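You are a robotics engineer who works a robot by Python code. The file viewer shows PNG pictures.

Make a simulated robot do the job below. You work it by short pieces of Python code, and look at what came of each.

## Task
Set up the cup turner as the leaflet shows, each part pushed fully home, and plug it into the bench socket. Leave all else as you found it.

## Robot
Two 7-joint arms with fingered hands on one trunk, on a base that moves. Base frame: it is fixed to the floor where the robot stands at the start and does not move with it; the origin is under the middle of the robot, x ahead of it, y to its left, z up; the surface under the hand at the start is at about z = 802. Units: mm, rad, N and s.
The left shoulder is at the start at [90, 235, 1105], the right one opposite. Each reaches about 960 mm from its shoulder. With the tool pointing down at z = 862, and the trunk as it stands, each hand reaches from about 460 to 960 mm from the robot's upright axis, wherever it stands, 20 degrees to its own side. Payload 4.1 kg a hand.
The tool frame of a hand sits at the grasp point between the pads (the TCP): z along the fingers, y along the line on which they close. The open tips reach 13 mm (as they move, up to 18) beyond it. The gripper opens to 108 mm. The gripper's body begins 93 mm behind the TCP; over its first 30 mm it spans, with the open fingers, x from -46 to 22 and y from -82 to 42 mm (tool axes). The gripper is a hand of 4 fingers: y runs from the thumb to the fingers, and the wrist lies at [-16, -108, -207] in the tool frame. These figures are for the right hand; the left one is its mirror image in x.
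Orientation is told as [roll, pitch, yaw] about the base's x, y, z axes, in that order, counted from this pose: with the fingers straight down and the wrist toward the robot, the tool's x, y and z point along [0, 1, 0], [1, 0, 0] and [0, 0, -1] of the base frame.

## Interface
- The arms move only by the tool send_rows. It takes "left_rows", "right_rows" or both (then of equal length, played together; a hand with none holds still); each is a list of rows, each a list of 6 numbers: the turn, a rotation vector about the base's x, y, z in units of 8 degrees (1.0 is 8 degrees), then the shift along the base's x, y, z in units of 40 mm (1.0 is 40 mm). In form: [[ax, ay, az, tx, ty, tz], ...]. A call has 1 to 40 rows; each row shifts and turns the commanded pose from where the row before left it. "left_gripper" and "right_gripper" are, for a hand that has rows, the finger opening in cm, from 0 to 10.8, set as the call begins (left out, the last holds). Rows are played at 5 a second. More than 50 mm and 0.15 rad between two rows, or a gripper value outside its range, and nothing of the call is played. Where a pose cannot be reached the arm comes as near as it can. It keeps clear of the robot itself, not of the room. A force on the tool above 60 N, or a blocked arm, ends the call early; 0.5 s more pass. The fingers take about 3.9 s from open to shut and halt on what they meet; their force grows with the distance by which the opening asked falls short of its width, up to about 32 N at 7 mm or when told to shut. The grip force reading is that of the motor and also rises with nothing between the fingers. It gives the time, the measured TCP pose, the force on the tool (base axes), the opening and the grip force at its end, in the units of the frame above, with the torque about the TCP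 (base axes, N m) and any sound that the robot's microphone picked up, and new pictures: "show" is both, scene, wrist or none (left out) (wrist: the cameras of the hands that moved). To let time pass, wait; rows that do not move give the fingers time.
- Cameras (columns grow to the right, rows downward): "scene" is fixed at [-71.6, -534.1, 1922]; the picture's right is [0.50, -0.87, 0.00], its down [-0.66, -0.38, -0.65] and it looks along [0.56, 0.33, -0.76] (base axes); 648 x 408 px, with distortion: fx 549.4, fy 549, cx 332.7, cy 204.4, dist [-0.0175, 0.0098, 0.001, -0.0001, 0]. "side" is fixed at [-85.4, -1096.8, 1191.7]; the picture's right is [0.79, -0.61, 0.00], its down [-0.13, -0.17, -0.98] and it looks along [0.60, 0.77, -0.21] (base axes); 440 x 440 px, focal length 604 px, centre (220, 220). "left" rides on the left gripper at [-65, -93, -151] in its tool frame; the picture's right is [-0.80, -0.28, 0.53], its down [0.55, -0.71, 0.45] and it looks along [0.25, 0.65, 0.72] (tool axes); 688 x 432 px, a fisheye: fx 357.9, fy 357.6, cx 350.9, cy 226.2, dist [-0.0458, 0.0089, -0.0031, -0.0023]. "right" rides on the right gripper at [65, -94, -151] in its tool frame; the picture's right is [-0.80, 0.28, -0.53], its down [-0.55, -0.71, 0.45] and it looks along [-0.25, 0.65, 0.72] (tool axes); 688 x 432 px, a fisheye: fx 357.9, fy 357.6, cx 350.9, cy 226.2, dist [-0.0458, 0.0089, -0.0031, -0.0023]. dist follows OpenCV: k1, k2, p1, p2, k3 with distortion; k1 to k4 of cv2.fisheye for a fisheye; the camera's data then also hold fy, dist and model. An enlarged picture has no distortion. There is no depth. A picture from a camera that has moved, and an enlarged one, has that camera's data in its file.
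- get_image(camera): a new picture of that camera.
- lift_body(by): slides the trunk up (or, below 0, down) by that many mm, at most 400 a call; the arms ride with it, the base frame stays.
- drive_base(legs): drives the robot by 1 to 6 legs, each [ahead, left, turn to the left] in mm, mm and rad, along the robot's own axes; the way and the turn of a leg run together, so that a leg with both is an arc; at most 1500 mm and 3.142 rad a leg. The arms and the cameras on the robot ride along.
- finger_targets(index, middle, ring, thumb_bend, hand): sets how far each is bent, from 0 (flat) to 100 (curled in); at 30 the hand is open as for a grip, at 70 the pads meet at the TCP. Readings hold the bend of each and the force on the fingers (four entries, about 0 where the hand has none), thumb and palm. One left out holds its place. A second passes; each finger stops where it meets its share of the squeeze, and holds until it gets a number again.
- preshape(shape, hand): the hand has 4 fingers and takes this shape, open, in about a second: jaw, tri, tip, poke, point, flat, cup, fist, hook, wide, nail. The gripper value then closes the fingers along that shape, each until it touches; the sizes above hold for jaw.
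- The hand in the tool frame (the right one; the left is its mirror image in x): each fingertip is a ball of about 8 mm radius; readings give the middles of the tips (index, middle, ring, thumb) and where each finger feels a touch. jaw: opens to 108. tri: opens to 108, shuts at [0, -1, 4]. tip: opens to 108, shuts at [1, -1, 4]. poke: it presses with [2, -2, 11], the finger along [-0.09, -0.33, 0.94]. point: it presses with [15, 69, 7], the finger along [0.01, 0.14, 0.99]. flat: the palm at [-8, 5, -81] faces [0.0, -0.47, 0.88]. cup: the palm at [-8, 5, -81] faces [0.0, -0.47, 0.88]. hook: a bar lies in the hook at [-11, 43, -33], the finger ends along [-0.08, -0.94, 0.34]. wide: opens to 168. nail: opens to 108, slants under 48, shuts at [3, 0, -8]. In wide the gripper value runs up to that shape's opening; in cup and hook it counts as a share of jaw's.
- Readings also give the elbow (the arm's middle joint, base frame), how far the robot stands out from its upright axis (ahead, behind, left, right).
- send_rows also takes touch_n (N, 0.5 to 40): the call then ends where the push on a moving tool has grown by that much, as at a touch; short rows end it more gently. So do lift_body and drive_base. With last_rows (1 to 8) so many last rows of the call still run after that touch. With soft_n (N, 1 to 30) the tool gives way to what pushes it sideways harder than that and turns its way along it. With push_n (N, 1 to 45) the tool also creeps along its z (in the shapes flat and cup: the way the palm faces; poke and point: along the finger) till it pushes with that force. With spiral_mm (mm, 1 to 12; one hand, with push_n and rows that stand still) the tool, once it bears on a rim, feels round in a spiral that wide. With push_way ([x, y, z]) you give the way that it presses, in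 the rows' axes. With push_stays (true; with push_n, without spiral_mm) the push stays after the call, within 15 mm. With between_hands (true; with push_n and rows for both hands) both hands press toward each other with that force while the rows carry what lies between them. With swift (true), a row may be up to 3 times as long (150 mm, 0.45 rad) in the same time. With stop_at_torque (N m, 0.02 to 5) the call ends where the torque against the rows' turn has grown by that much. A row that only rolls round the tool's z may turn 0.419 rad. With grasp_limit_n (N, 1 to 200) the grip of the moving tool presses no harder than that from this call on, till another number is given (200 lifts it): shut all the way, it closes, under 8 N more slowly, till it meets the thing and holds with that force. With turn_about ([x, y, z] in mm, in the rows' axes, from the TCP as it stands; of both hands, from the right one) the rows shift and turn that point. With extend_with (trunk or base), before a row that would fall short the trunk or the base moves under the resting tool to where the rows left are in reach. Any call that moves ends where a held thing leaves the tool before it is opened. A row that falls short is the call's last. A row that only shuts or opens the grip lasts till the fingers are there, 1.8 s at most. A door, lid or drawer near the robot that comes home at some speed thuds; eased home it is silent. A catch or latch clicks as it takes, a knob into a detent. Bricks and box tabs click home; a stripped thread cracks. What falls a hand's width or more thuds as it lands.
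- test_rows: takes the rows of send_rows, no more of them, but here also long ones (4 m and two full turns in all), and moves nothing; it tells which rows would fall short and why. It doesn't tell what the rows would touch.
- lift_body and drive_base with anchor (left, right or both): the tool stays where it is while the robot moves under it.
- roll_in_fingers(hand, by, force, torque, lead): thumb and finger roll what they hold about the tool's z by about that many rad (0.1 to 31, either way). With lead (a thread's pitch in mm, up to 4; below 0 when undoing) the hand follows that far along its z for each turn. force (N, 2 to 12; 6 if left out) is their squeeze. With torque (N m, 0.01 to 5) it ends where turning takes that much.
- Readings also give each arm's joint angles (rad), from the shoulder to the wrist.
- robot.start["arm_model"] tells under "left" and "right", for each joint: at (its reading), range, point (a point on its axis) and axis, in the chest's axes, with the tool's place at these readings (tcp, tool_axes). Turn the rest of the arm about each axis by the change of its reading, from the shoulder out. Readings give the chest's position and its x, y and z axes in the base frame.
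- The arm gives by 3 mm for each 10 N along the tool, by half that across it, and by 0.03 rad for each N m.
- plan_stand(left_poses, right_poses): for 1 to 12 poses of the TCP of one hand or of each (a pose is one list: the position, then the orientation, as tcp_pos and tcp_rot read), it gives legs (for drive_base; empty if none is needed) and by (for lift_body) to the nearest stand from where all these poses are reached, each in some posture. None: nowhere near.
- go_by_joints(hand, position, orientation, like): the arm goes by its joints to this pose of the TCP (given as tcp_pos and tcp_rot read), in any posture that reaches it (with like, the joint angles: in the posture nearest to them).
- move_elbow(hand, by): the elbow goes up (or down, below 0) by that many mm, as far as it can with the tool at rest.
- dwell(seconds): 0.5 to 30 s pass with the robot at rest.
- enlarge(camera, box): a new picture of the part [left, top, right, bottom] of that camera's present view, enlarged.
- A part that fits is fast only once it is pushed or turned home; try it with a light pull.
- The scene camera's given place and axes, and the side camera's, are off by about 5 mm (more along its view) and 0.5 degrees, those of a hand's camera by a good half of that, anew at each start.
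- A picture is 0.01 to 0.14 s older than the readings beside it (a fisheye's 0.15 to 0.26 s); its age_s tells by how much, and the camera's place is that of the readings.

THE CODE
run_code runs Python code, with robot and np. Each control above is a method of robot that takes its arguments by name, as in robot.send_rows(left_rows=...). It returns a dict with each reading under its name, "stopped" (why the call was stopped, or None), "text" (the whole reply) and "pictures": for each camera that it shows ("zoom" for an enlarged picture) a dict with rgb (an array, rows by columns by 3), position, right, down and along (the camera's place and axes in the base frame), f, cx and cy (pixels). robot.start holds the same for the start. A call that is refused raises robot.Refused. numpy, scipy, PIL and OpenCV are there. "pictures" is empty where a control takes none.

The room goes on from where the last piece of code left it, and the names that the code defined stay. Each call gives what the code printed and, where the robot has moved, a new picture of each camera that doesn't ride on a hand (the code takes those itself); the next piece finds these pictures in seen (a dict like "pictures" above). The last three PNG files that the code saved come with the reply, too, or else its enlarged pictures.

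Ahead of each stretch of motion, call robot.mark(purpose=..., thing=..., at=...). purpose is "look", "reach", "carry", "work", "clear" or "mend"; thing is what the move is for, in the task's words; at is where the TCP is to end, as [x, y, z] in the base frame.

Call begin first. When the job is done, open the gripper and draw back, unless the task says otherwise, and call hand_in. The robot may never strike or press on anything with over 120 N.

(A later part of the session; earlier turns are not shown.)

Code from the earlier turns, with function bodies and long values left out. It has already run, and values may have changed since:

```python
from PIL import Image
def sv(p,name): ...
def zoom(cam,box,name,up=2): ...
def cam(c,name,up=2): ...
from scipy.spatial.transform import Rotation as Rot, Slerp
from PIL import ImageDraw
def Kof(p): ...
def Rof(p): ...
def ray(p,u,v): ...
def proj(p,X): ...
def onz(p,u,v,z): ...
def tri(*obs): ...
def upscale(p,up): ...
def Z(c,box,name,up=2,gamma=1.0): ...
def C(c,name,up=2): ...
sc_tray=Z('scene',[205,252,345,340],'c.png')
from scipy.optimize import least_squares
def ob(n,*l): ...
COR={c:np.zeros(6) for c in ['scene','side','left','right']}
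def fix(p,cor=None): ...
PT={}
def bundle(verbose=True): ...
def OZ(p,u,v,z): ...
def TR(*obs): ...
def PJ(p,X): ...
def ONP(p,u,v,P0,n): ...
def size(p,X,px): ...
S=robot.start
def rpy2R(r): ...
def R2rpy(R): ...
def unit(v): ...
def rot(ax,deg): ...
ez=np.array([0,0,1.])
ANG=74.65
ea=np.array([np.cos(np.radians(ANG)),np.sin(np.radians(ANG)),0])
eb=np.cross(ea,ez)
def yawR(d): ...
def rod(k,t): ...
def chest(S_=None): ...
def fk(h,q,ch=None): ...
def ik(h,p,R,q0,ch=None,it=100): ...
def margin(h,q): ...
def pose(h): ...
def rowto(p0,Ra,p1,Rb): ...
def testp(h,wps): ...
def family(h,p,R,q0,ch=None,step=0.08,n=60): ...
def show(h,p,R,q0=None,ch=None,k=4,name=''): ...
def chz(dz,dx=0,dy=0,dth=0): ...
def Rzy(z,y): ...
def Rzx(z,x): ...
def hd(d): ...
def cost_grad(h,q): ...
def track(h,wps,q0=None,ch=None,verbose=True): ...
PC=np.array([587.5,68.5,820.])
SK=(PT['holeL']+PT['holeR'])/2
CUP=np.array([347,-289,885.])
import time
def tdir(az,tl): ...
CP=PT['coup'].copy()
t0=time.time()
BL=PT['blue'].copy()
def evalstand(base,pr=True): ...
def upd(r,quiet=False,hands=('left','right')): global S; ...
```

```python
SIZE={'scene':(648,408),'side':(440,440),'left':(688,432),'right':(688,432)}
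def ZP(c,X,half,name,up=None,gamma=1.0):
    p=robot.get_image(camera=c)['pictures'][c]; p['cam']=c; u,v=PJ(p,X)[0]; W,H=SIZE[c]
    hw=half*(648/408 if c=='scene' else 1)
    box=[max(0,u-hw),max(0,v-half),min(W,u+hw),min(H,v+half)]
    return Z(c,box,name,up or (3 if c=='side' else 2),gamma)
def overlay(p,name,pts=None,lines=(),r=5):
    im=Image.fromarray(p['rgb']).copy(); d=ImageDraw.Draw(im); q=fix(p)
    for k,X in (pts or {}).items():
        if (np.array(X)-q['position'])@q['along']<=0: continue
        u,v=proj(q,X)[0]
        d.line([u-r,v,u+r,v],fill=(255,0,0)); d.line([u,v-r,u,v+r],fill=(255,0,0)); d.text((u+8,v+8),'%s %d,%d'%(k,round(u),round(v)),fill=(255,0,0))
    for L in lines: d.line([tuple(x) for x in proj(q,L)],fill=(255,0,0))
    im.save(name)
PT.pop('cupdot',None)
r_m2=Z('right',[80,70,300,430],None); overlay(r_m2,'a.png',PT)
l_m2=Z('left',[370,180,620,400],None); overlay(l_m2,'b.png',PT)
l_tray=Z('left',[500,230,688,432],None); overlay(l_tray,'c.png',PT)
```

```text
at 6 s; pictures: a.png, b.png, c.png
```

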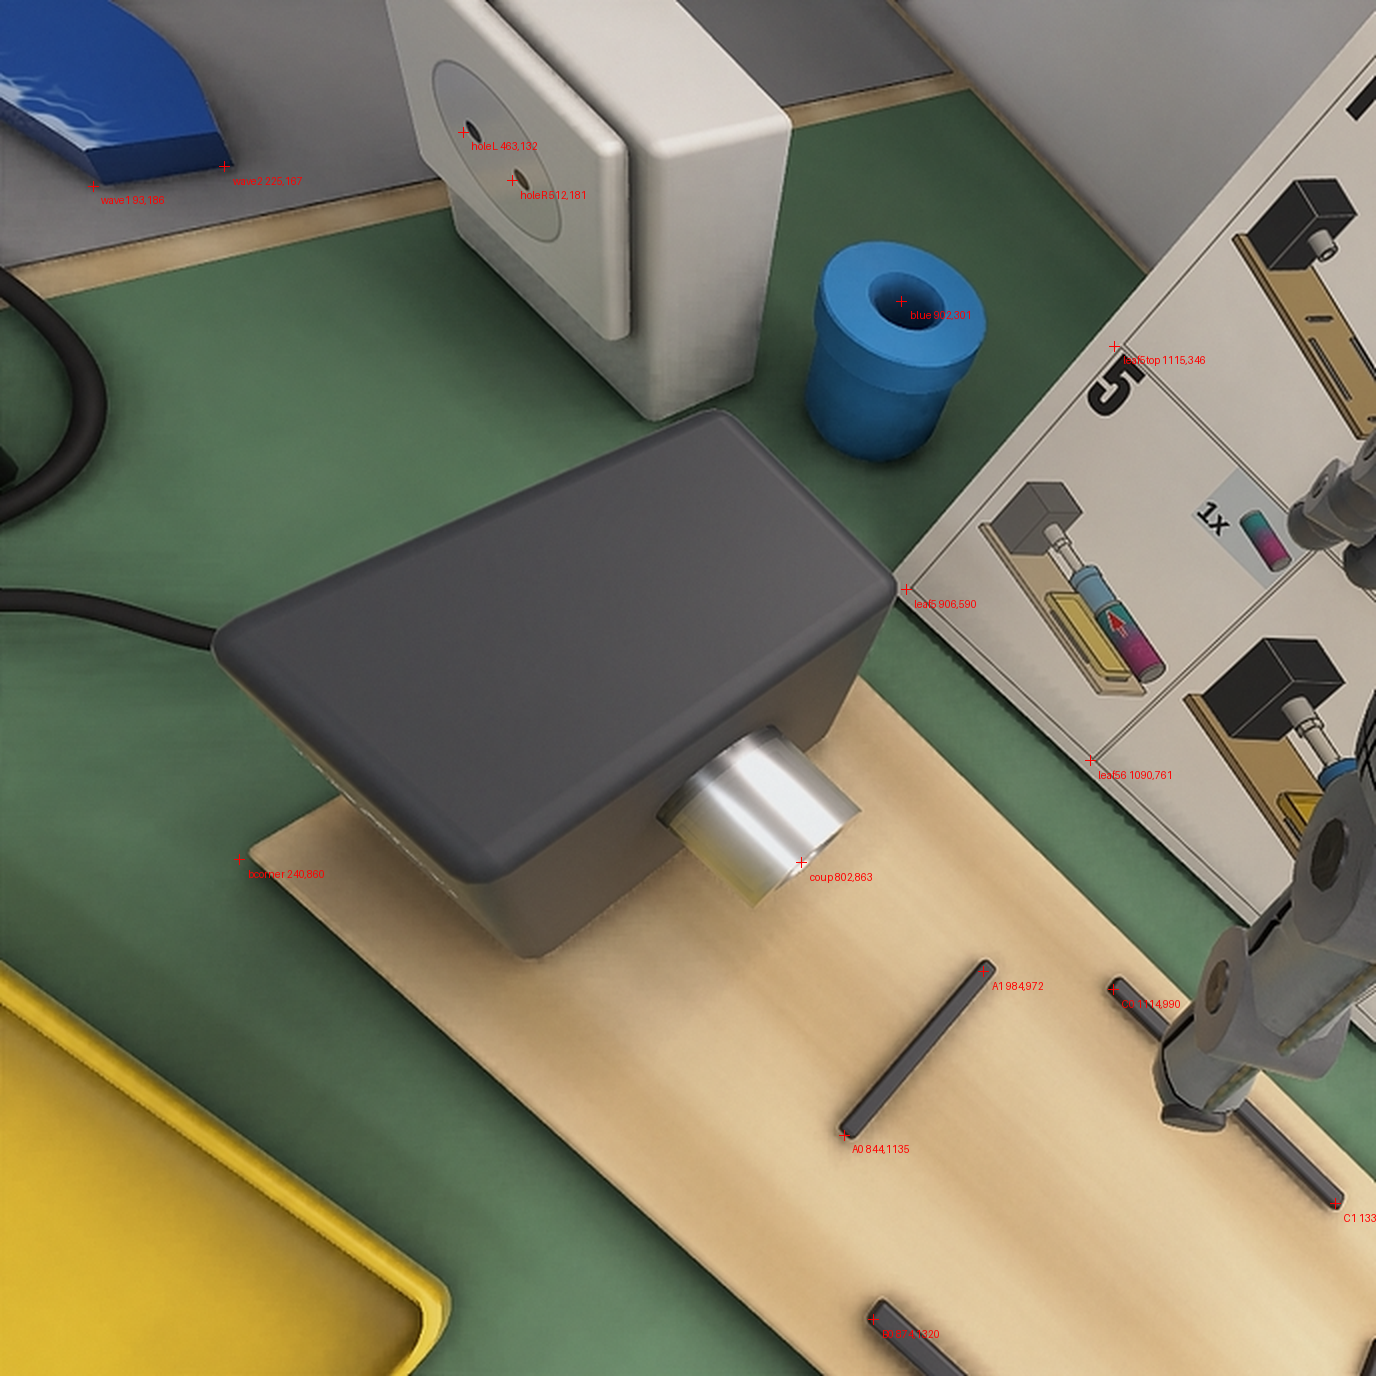

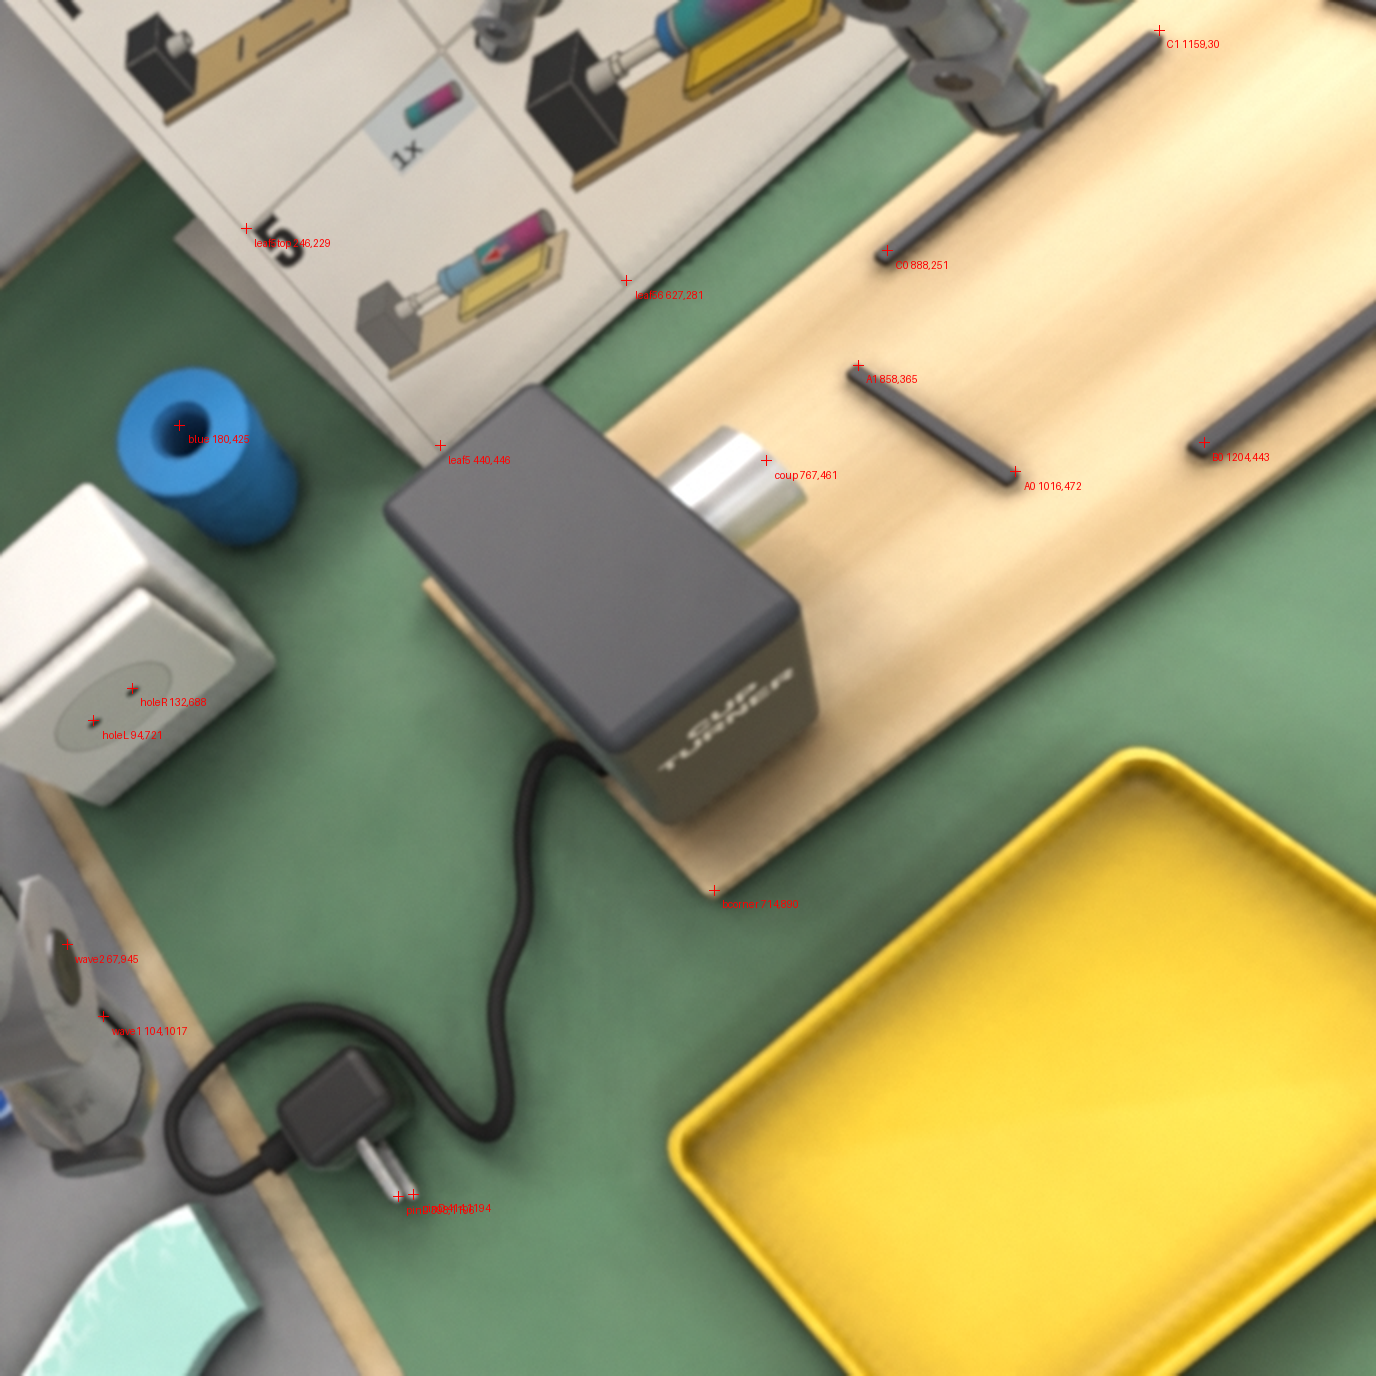

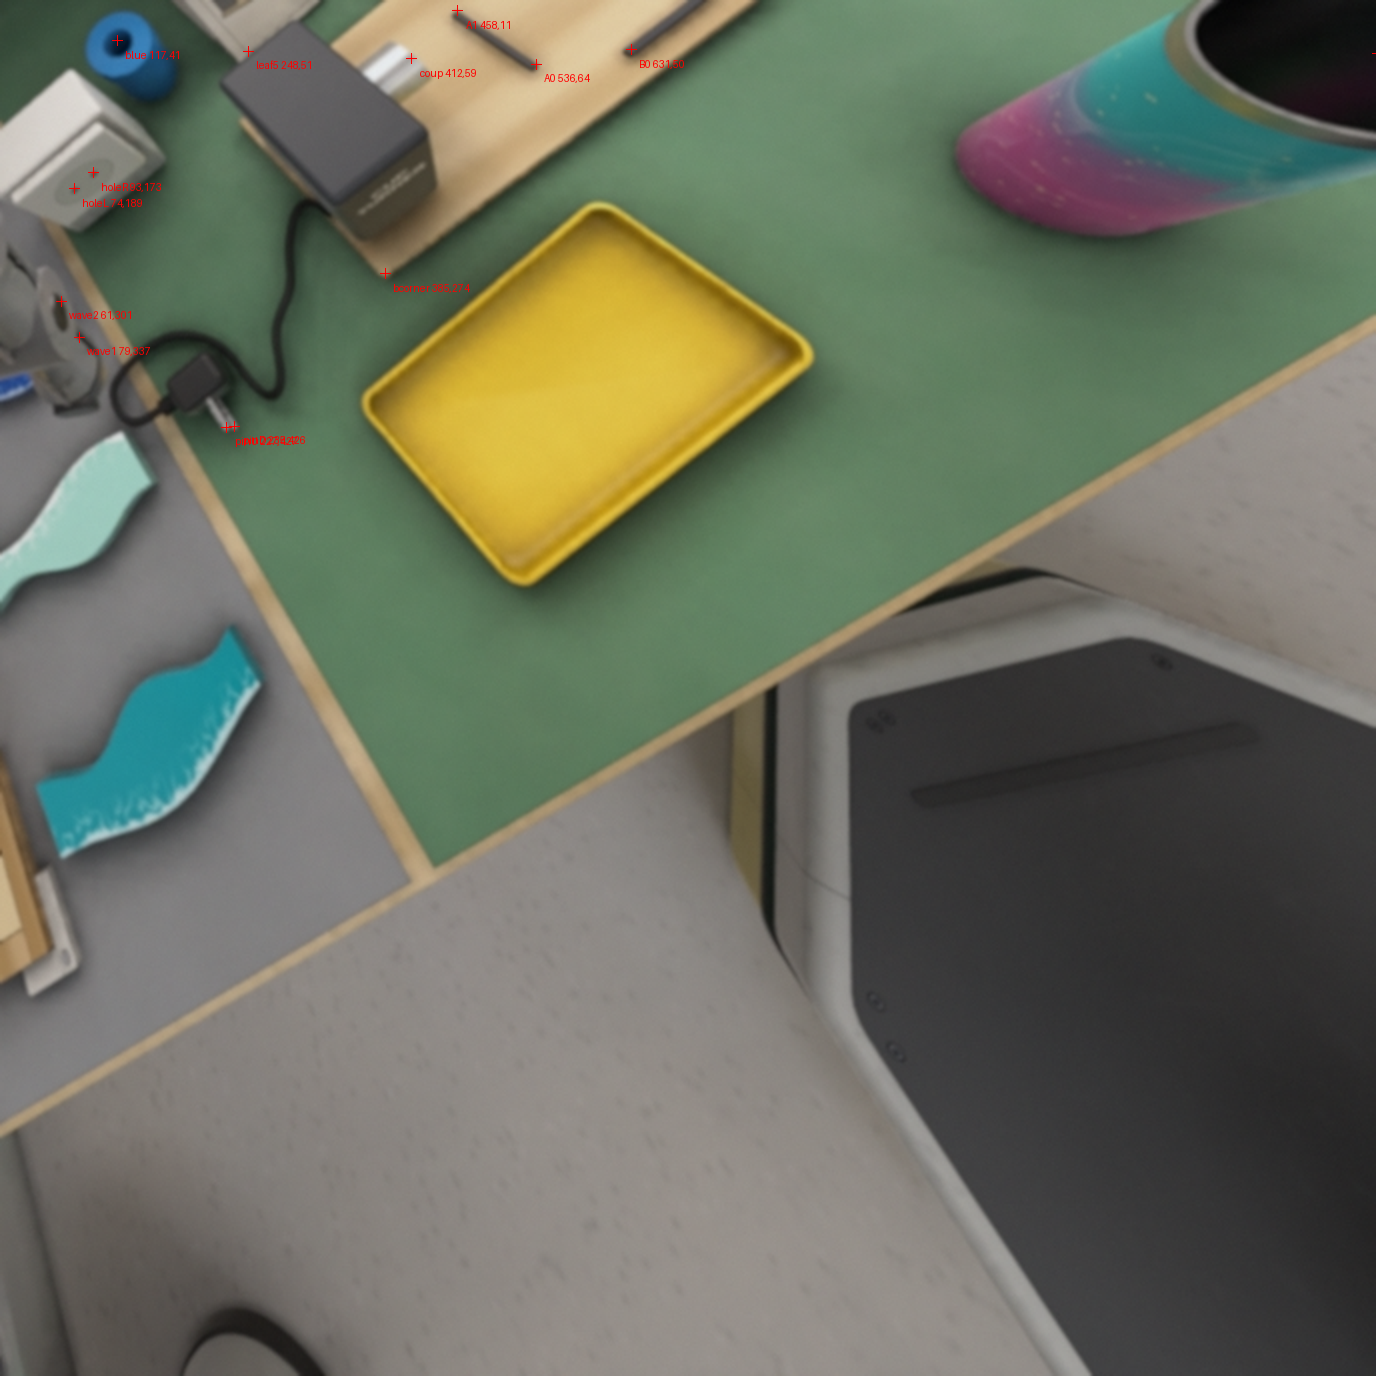

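```python
SHOT=[0]
def register(ps,obs):
    base=ps[0]['cam'].split('#')[0]; SHOT[0]+=1; key='%s#%d'%(base,SHOT[0]); c0=COR[base].copy(); sig=np.array([.005]*3+[2]*3)
    def f(x):
        c={ps[0]['cam']:c0+x*sig}; e=[]
        for p,n,u,v in obs:
            o,d=ray(fix(p,c),u,v); e.append(np.cross(PT[n]-o,d)/0.5)
        return np.r_[np.ravel(e),x]
    s=least_squares(f,np.zeros(6)); print(key,np.degrees(s.x[:3]*sig[:3]),s.x[3:]*sig[3:],'res',np.linalg.norm(s.fun[:-6].reshape(-1,3),axis=1)*.5)
    COR[key]=c0+s.x*sig
    for p in ps: p['cam']=key
register([l_m2,l_tray],[(l_m2,'A0',1011,478),(l_m2,'A1',854,374),(l_m2,'B0',1199,447),(l_m2,'C0',884,256),(l_m2,'C1',1155,38),(l_m2,'holeL',94,723),(l_m2,'holeR',133,690),(l_m2,'blue',181,429),(l_m2,'pinU',398,1197)])
register([r_m2],[(r_m2,'A0',848,1130),(r_m2,'A1',987,967),(r_m2,'B0',881,1313),(r_m2,'C0',1119,986),(r_m2,'holeL',473,131),(r_m2,'holeR',521,180),(r_m2,'blue',907,301),(r_m2,'wave1',104,184),(r_m2,'leaf5',911,588),(r_m2,'leaf56',1094,760)])
for z in (820,821):
    print(z)
    for n,p,a,b,zz in [('+b sc',sc_tray,(530,87),(985,449),z),('+a sc',sc_tray,(470,84),(243,275),z),('-b sc bot',sc_tray,(250,352),(710,748),802),('-a sc bot',sc_tray,(775,748),(998,533),802),
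                     ('+b l',l_m2,(690,1113),(1105,762),z),('+a l',l_m2,(680,1178),(848,1370),z),('-a l',l_m2,(1180,761),(1370,899),z),('-b l',l_tray,(540,580),(806,368),z),('+b r',r_m2,(5,964),(435,1278),z)]:
        A=OZ(p,*a,zz);B=OZ(p,*b,zz); d=A-B; m=(A+B)/2; print('  ',n,'ang %.1f'%(np.degrees(np.arctan2(d[1],d[0]))%90),'u %.1f v %.1f'%(m@hd(-11.5),m@hd(78.5)))
sc_shaft=ZP('scene',[440,-485,817],34,'a.png')
sd_rh=Z('side',[180,100,290,210],None,3,0.8)
def tips(h):
    p,R=pose(h); return {n:p+R@np.array(t) for n,t in zip('IMRT',S[h+'_fingertips'])}
overlay(sd_rh,'b.png',tips('right'))
sc_lh=Z('scene',[215,85,330,157],None,2,0.8); overlay(sc_lh,'c.png',tips('left'))
```

```text
left#1 [ 0.1   0.03 -0.11] [-1.13 -0.7  -2.56] res [0.35 1.22 0.51 0.42 0.23 0.15 0.35 0.21 0.31]
right#2 [-0.01 -0.05 -0.1 ] [-1.05  0.44 -1.13] res [0.55 0.53 0.43 0.57 0.2  0.16 0.2  0.2  0.09 0.64]
820
   +b sc ang 78.2 u 500.4 v 18.2
   +a sc ang 78.4 u 451.9 v 112.1
   -b sc bot ang 78.1 u 403.8 v 21.0
   -a sc bot ang 78.2 u 452.9 v -74.0
   +b l ang 78.1 u 500.4 v 16.6
   +a l ang 79.1 u 464.7 v 112.3
   -a l ang 76.6 u 466.6 v -75.9
   -b l ang 78.4 u 401.5 v 17.6
   +b r ang 78.0 u 502.0 v -7.5
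821
   +b sc ang 78.2 u 500.0 v 17.7
   +a sc ang 78.4 u 451.5 v 111.5
   -b sc bot ang 78.1 u 403.8 v 21.0
   -a sc bot ang 78.2 u 452.9 v -74.0
   +b l ang 78.1 u 500.3 v 16.7
   +a l ang 79.1 u 464.7 v 112.2
   -a l ang 76.6 u 466.6 v -75.7
   -b l ang 78.4 u 401.7 v 17.7
   +b r ang 78.0 u 502.1 v -7.7
at 6 s; pictures: a.png, b.png, c.png
```

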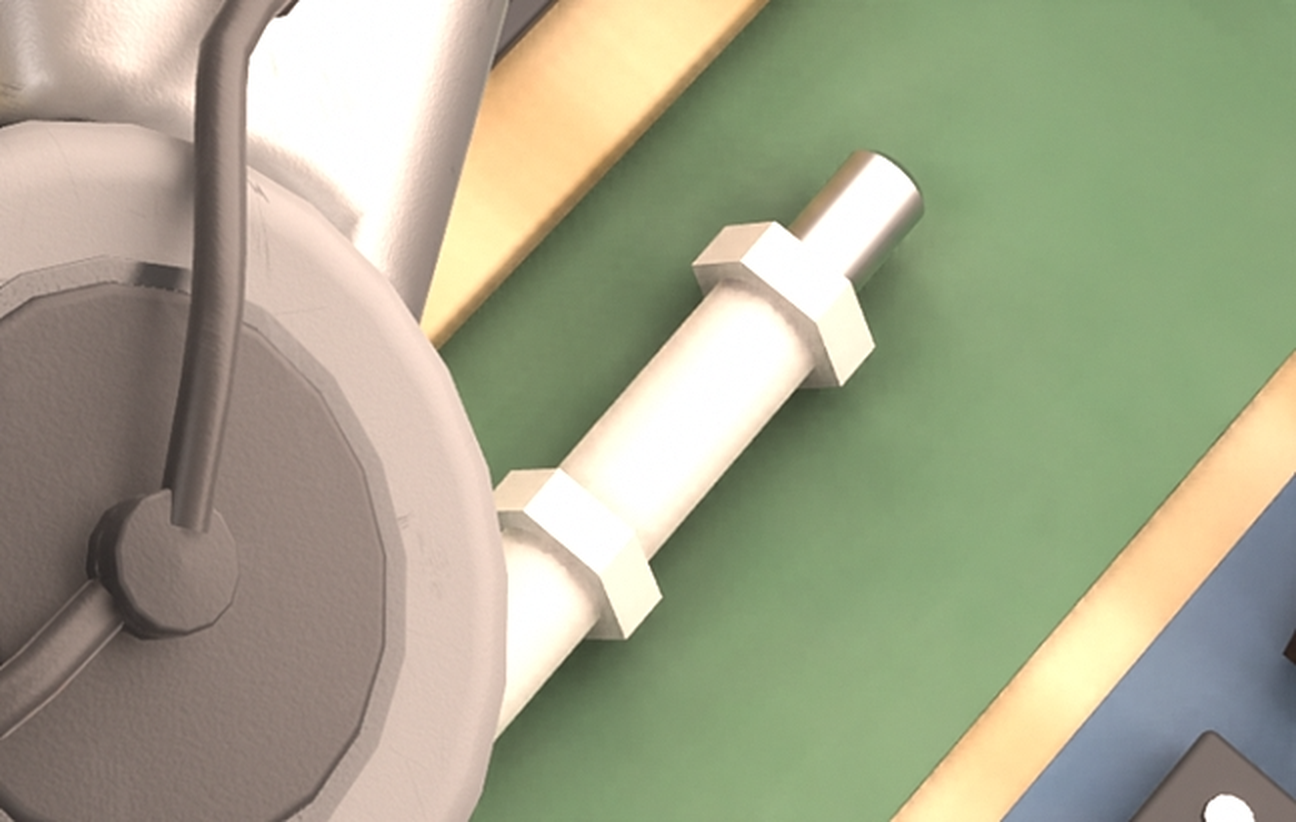

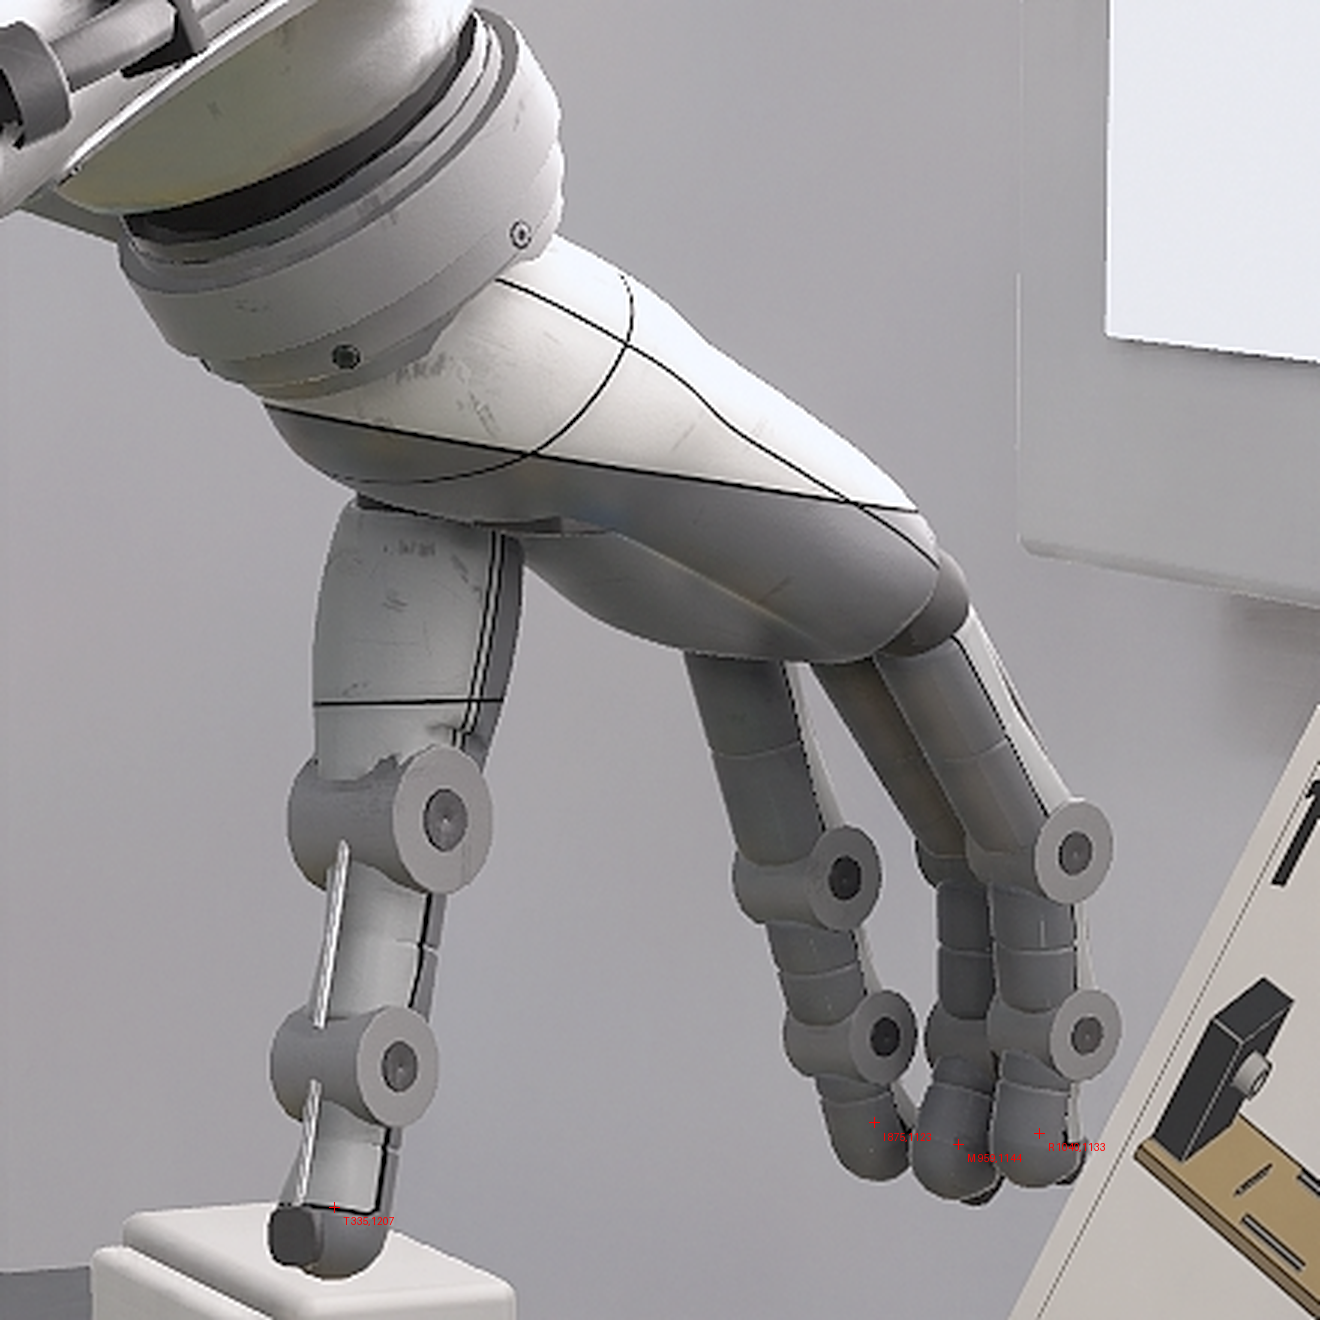

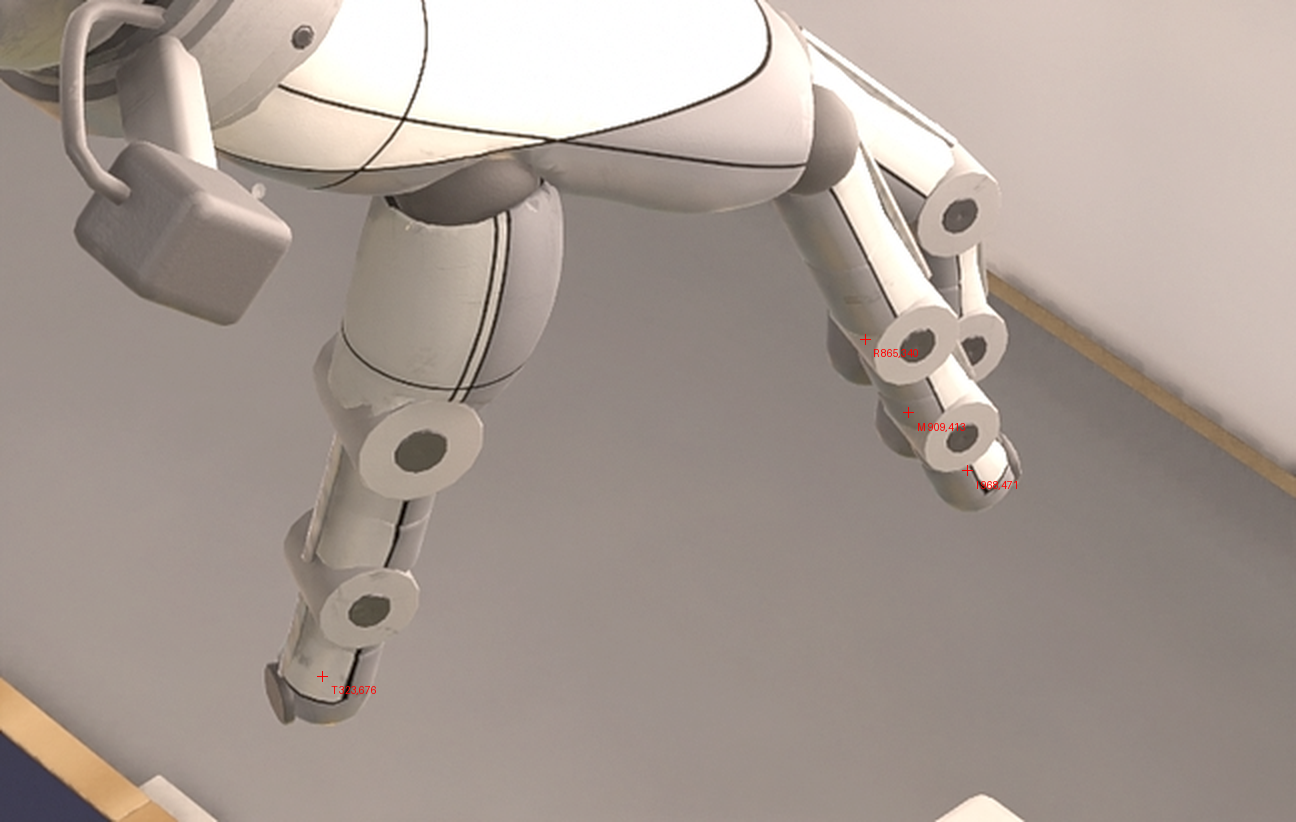

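```python
from scipy.ndimage import gaussian_filter1d
def dense(p,R,wps,blend):
    P=[p];Q=[Rot.from_matrix(R).as_quat()]
    for p1,R1 in wps:
        p1=np.array(p1,float); R1=R if R1 is None else R1; rv=Rot.from_matrix(R1@R.T).as_rotvec()
        n=max(2,int(max(np.linalg.norm(p1-p),np.linalg.norm(rv)*300)))
        s=np.arange(1,n+1)[:,None]/n; P+=list(p+(p1-p)*s); Q+=list((Rot.from_rotvec(rv*s)*Rot.from_matrix(R)).as_quat()); p,R=p1,R1
    P=np.array(P);Q=np.array(Q)
    for i in range(1,len(Q)):
        if Q[i]@Q[i-1]<0: Q[i]=-Q[i]
    if blend>0 and len(wps)>1:
        k=int(4*blend)+2
        sm=lambda A: gaussian_filter1d(np.pad(A,((k,k),(0,0)),mode='reflect',reflect_type='odd'),blend,axis=0)[k:-k]
        P=sm(P);Q=sm(Q)
    return P,Q
def mkrows(h,wps,v=35,w=0.12,blend=14,n=None,start=None,ease=True):
    p,R=start or pose(h); P,Q=dense(p,R,wps,blend); RQ=Rot.from_quat(Q)
    ds=np.maximum(np.linalg.norm(np.diff(P,axis=0),axis=1)/v,(RQ[1:]*RQ[:-1].inv()).magnitude()/w)+1e-9; s=np.r_[0,np.cumsum(ds)]
    def prof(n):
        i=np.arange(n); return np.minimum(1,np.minimum((i+1)/2.5,(n-i)/3.)) if ease else np.ones(n)
    if n is None:
        n=1
        while prof(n).sum()<s[-1]-1e-4: n+=1
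    pr=prof(n); si=np.r_[0,np.cumsum(pr)]/pr.sum()*s[-1]
    Pi=np.array([np.interp(si,s,P[:,j]) for j in range(3)]).T; Ri=Rot.from_quat(np.array([np.interp(si,s,Q[:,j]) for j in range(4)]).T).as_matrix()
    return [[float(x) for x in rowto(Pi[i],Ri[i],Pi[i+1],Ri[i+1])] for i in range(n)]
ZR=[0.]*6
def send(rows,grip=None,quiet=False,**kw):
    n=len(next(iter(rows.values()))); parts=int(np.ceil(n/40)); m=int(np.ceil(n/parts))
    for i in range(parts):
        a={h+'_rows':r[i*m:(i+1)*m] for h,r in rows.items()}
        if i==0:
            for h,g in (grip or {}).items():
                if g is not None: a[h+'_gripper']=g
        r=robot.send_rows(**a,**kw); upd(r,quiet=quiet or (i<parts-1 and not r['stopped']),hands=tuple(rows))
        if r['stopped']: print('STOPPED',r['stopped']); break
    return r
def check(rows):
    n=len(next(iter(rows.values())))
    if n>40:
        k=int(np.ceil(n/40)); new={}
        for h,rs in rows.items():
            o=[]
            for i in range(0,n,k):
                R=Rot.identity();t=np.zeros(3)
                for x in rs[i:i+k]: R=Rot.from_rotvec(np.radians(np.array(x[:3])*8))*R; t+=x[3:]
                o.append([float(x) for x in np.r_[np.degrees(R.as_rotvec())/8,t]])
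            new[h]=o
        rows=new
    t=robot.test_rows(**{h+'_rows':r for h,r in rows.items()})['text']; return t.startswith('every row'),t
def go(h,wps,grip=None,v=35,w=0.12,blend=14,tail=0,ease=True,quiet=False,**kw):
    rows={h:mkrows(h,wps,v,w,blend,ease=ease)+[ZR]*tail}; ok,t=check(rows)
    if not ok: raise Exception(t)
    return send(rows,{h:grip},quiet,**kw)
def rows2(wl,wr,v=35,w=0.12,blend=14):
    n=max(len(mkrows('left',wl,v,w,blend)),len(mkrows('right',wr,v,w,blend)))
    return {'left':mkrows('left',wl,v,w,blend,n),'right':mkrows('right',wr,v,w,blend,n)}
def go2(wl,wr,gl=None,gr=None,v=35,w=0.12,blend=14,**kw):
    rows=rows2(wl,wr,v,w,blend); ok,t=check(rows)
    if not ok: raise Exception(t)
    return send(rows,{'left':gl,'right':gr},**kw)
TRAY=451.2*hd(-11.5)+18.2*hd(78.5); TG=TRAY+7*hd(78.2)+[0,0,821]; RT=yawR(-11.8)
robot.mark(purpose='reach',thing='tray',at=[float(x) for x in TG])
go('right',[([470,-110,990],RT),(TG+[0,0,90],RT),(TG+[0,0,30],RT)],blend=22,tail=1)
a=ZP('scene',TG,50,None); overlay(a,'a.png',tips('right'))
b=ZP('side',TG,55,None); overlay(b,'b.png',tips('right'))
def trayline(c,ang,z):
    u=hd(ang);v=hd(ang+90); return np.array([c*[1,1,0]+[0,0,z]+49*i*u+93.7*j*v for i,j in [(1,1),(1,-1),(-1,-1),(-1,1),(1,1)]])
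c=Z('right',[150,100,480,430],None); overlay(c,'c.png',{**tips('right'),**PT},[trayline(TRAY,-11.8,820.5)])
```

```text
clock: 10.0
right_tcp_pos: [446.1, -64.5, 850.2]
right_tcp_rot: [-0.002, -0.003, -0.207]
right_wrist_force: [0.0, -0.9, -0.2]
right_wrist_torque: [-0.02, -0.03, 0.0]
right_grip_width: 107.8
right_grip_force: 0.0
right_finger forces: [0.1, 0.0, 0.0, 0.1, 0.1, 0.0]
right_fingertips: [[9.3, 61.1, 3.4], [-9.9, 62.0, 4.4], [-28.8, 61.9, 0.1], [-7.5, -60.7, 1.4]]
right_joint angles: [1.265, 0.197, -1.248, 1.655, -2.531, 1.525, -1.738]
right_elbow: [232.5, -374.9, 1089.9]
right joints allow a turn about the tool's z of: [1.745, -1.047]
robot x, y, heading: [-93.3, -0.4, -0.452]
chest position: [-85.8, 0.4, 1193.0]
at 10 s; pictures: scene, side, a.png, b.png, c.png
```

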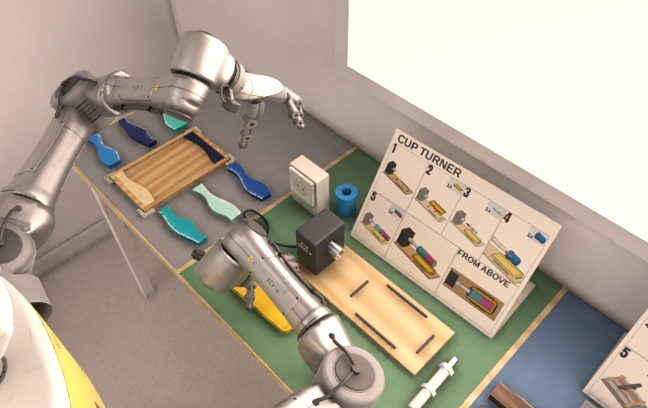

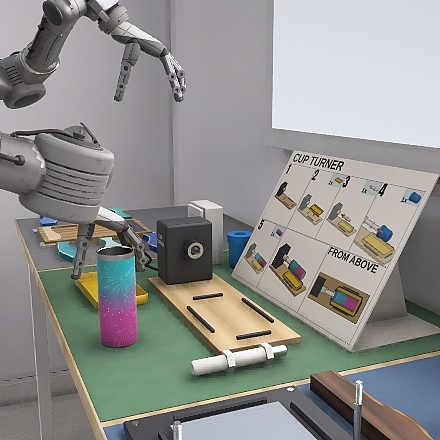

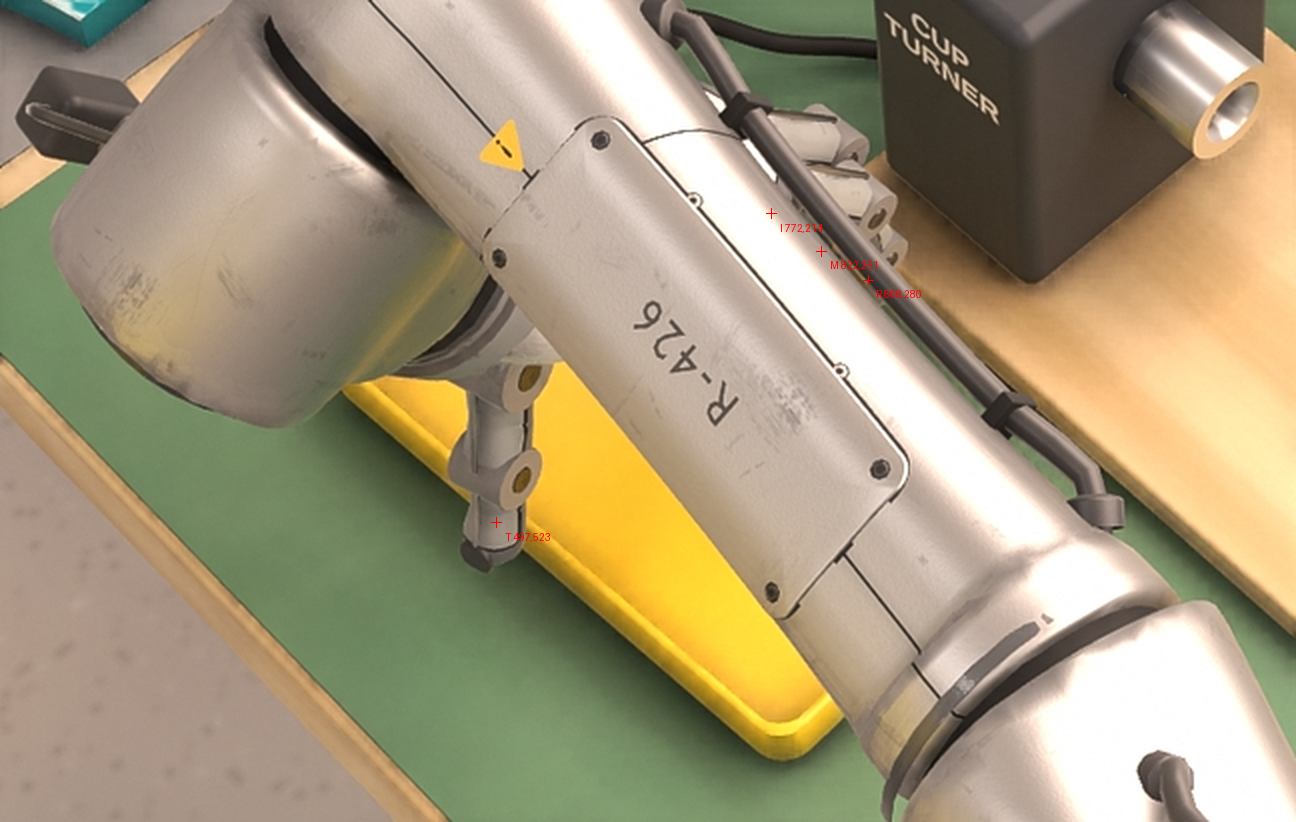

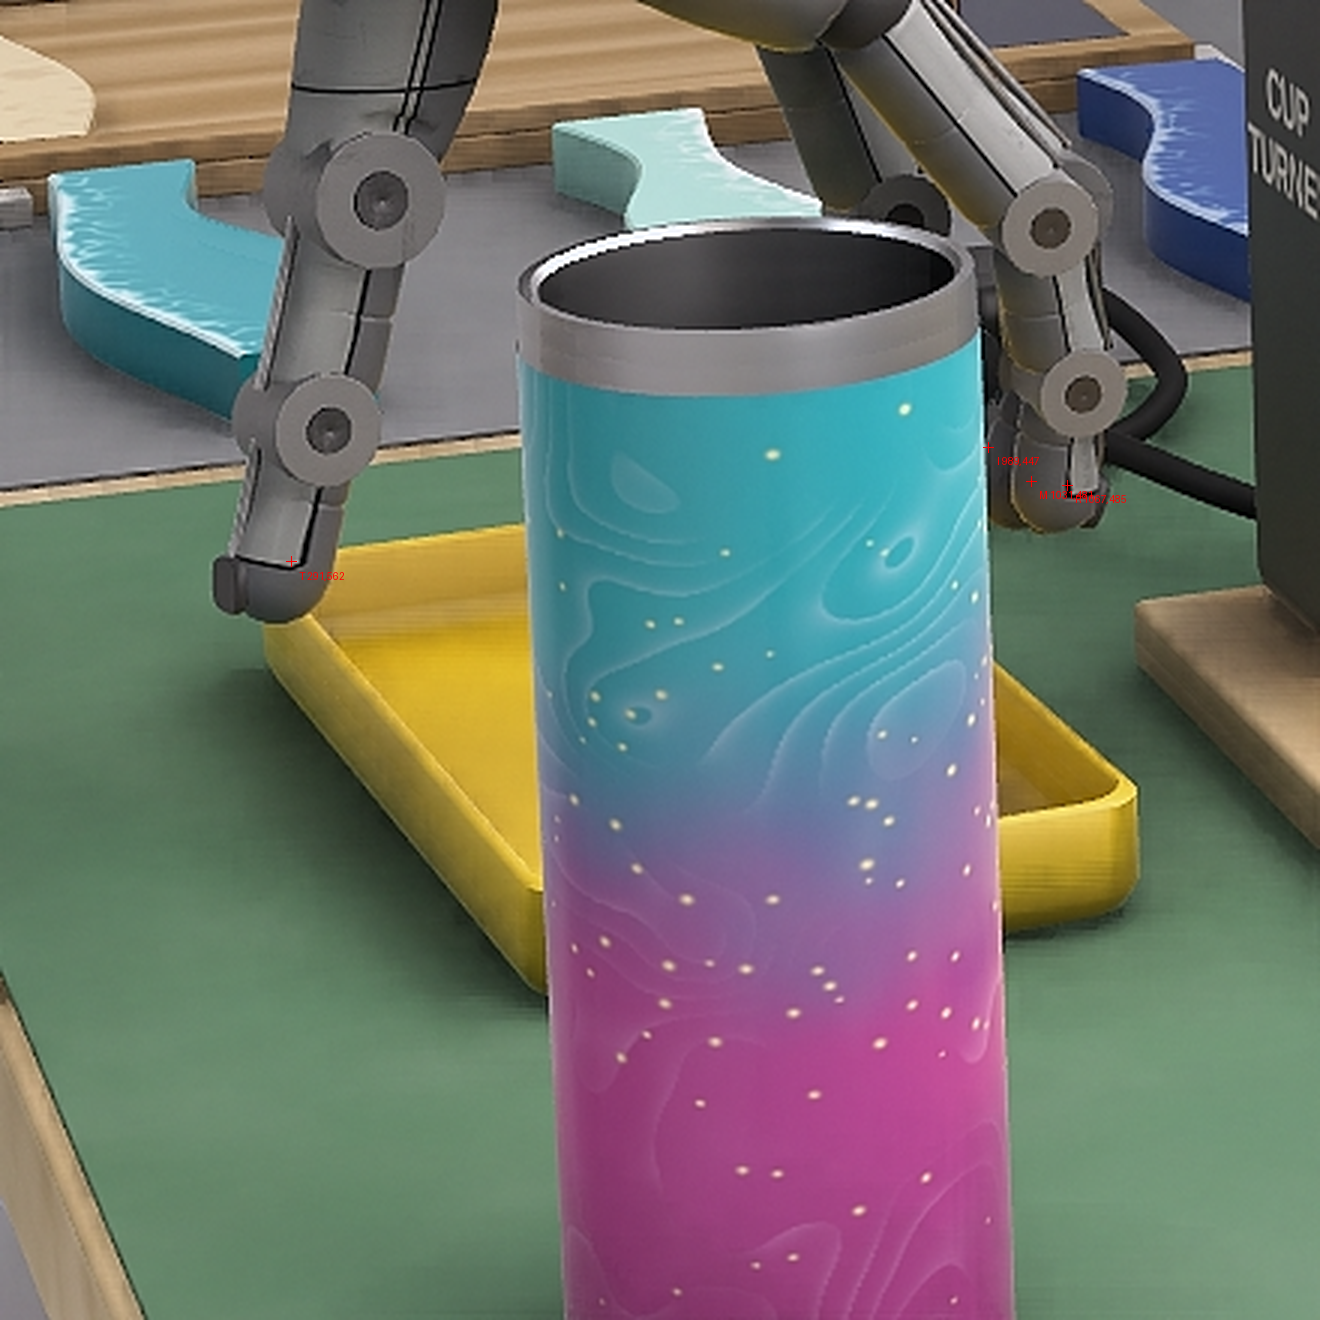

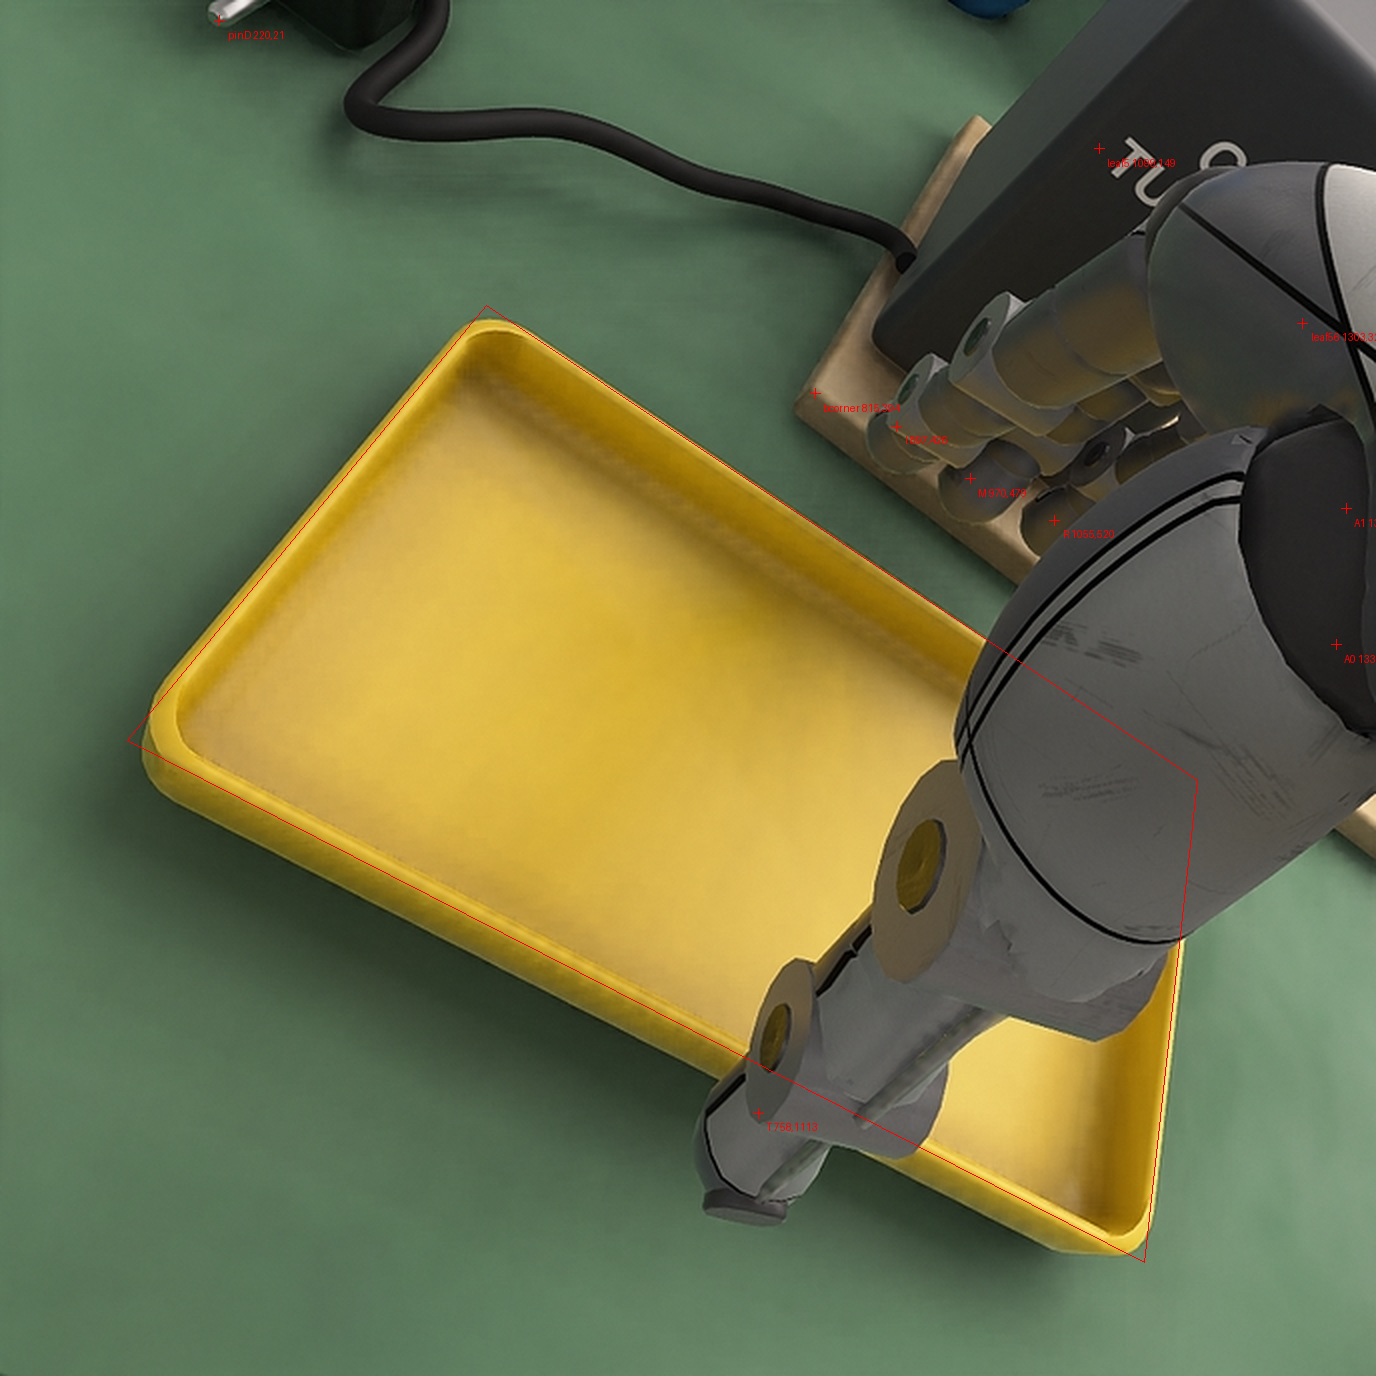

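```python
sc_shaft2=ZP('scene',[440,-485,817],34,'a.png')
sc_blue=ZP('scene',BL-[0,0,20],40,None); overlay(sc_blue,'b.png',PT)
sc_leaf=Z('scene',[340,120,600,340],'c.png',2)
sc_ref=Z('scene',[270,200,398,281],None); sd_ref=Z('side',[140,205,230,295],None)
```

```text
at 10 s; pictures: a.png, b.png, c.png
```

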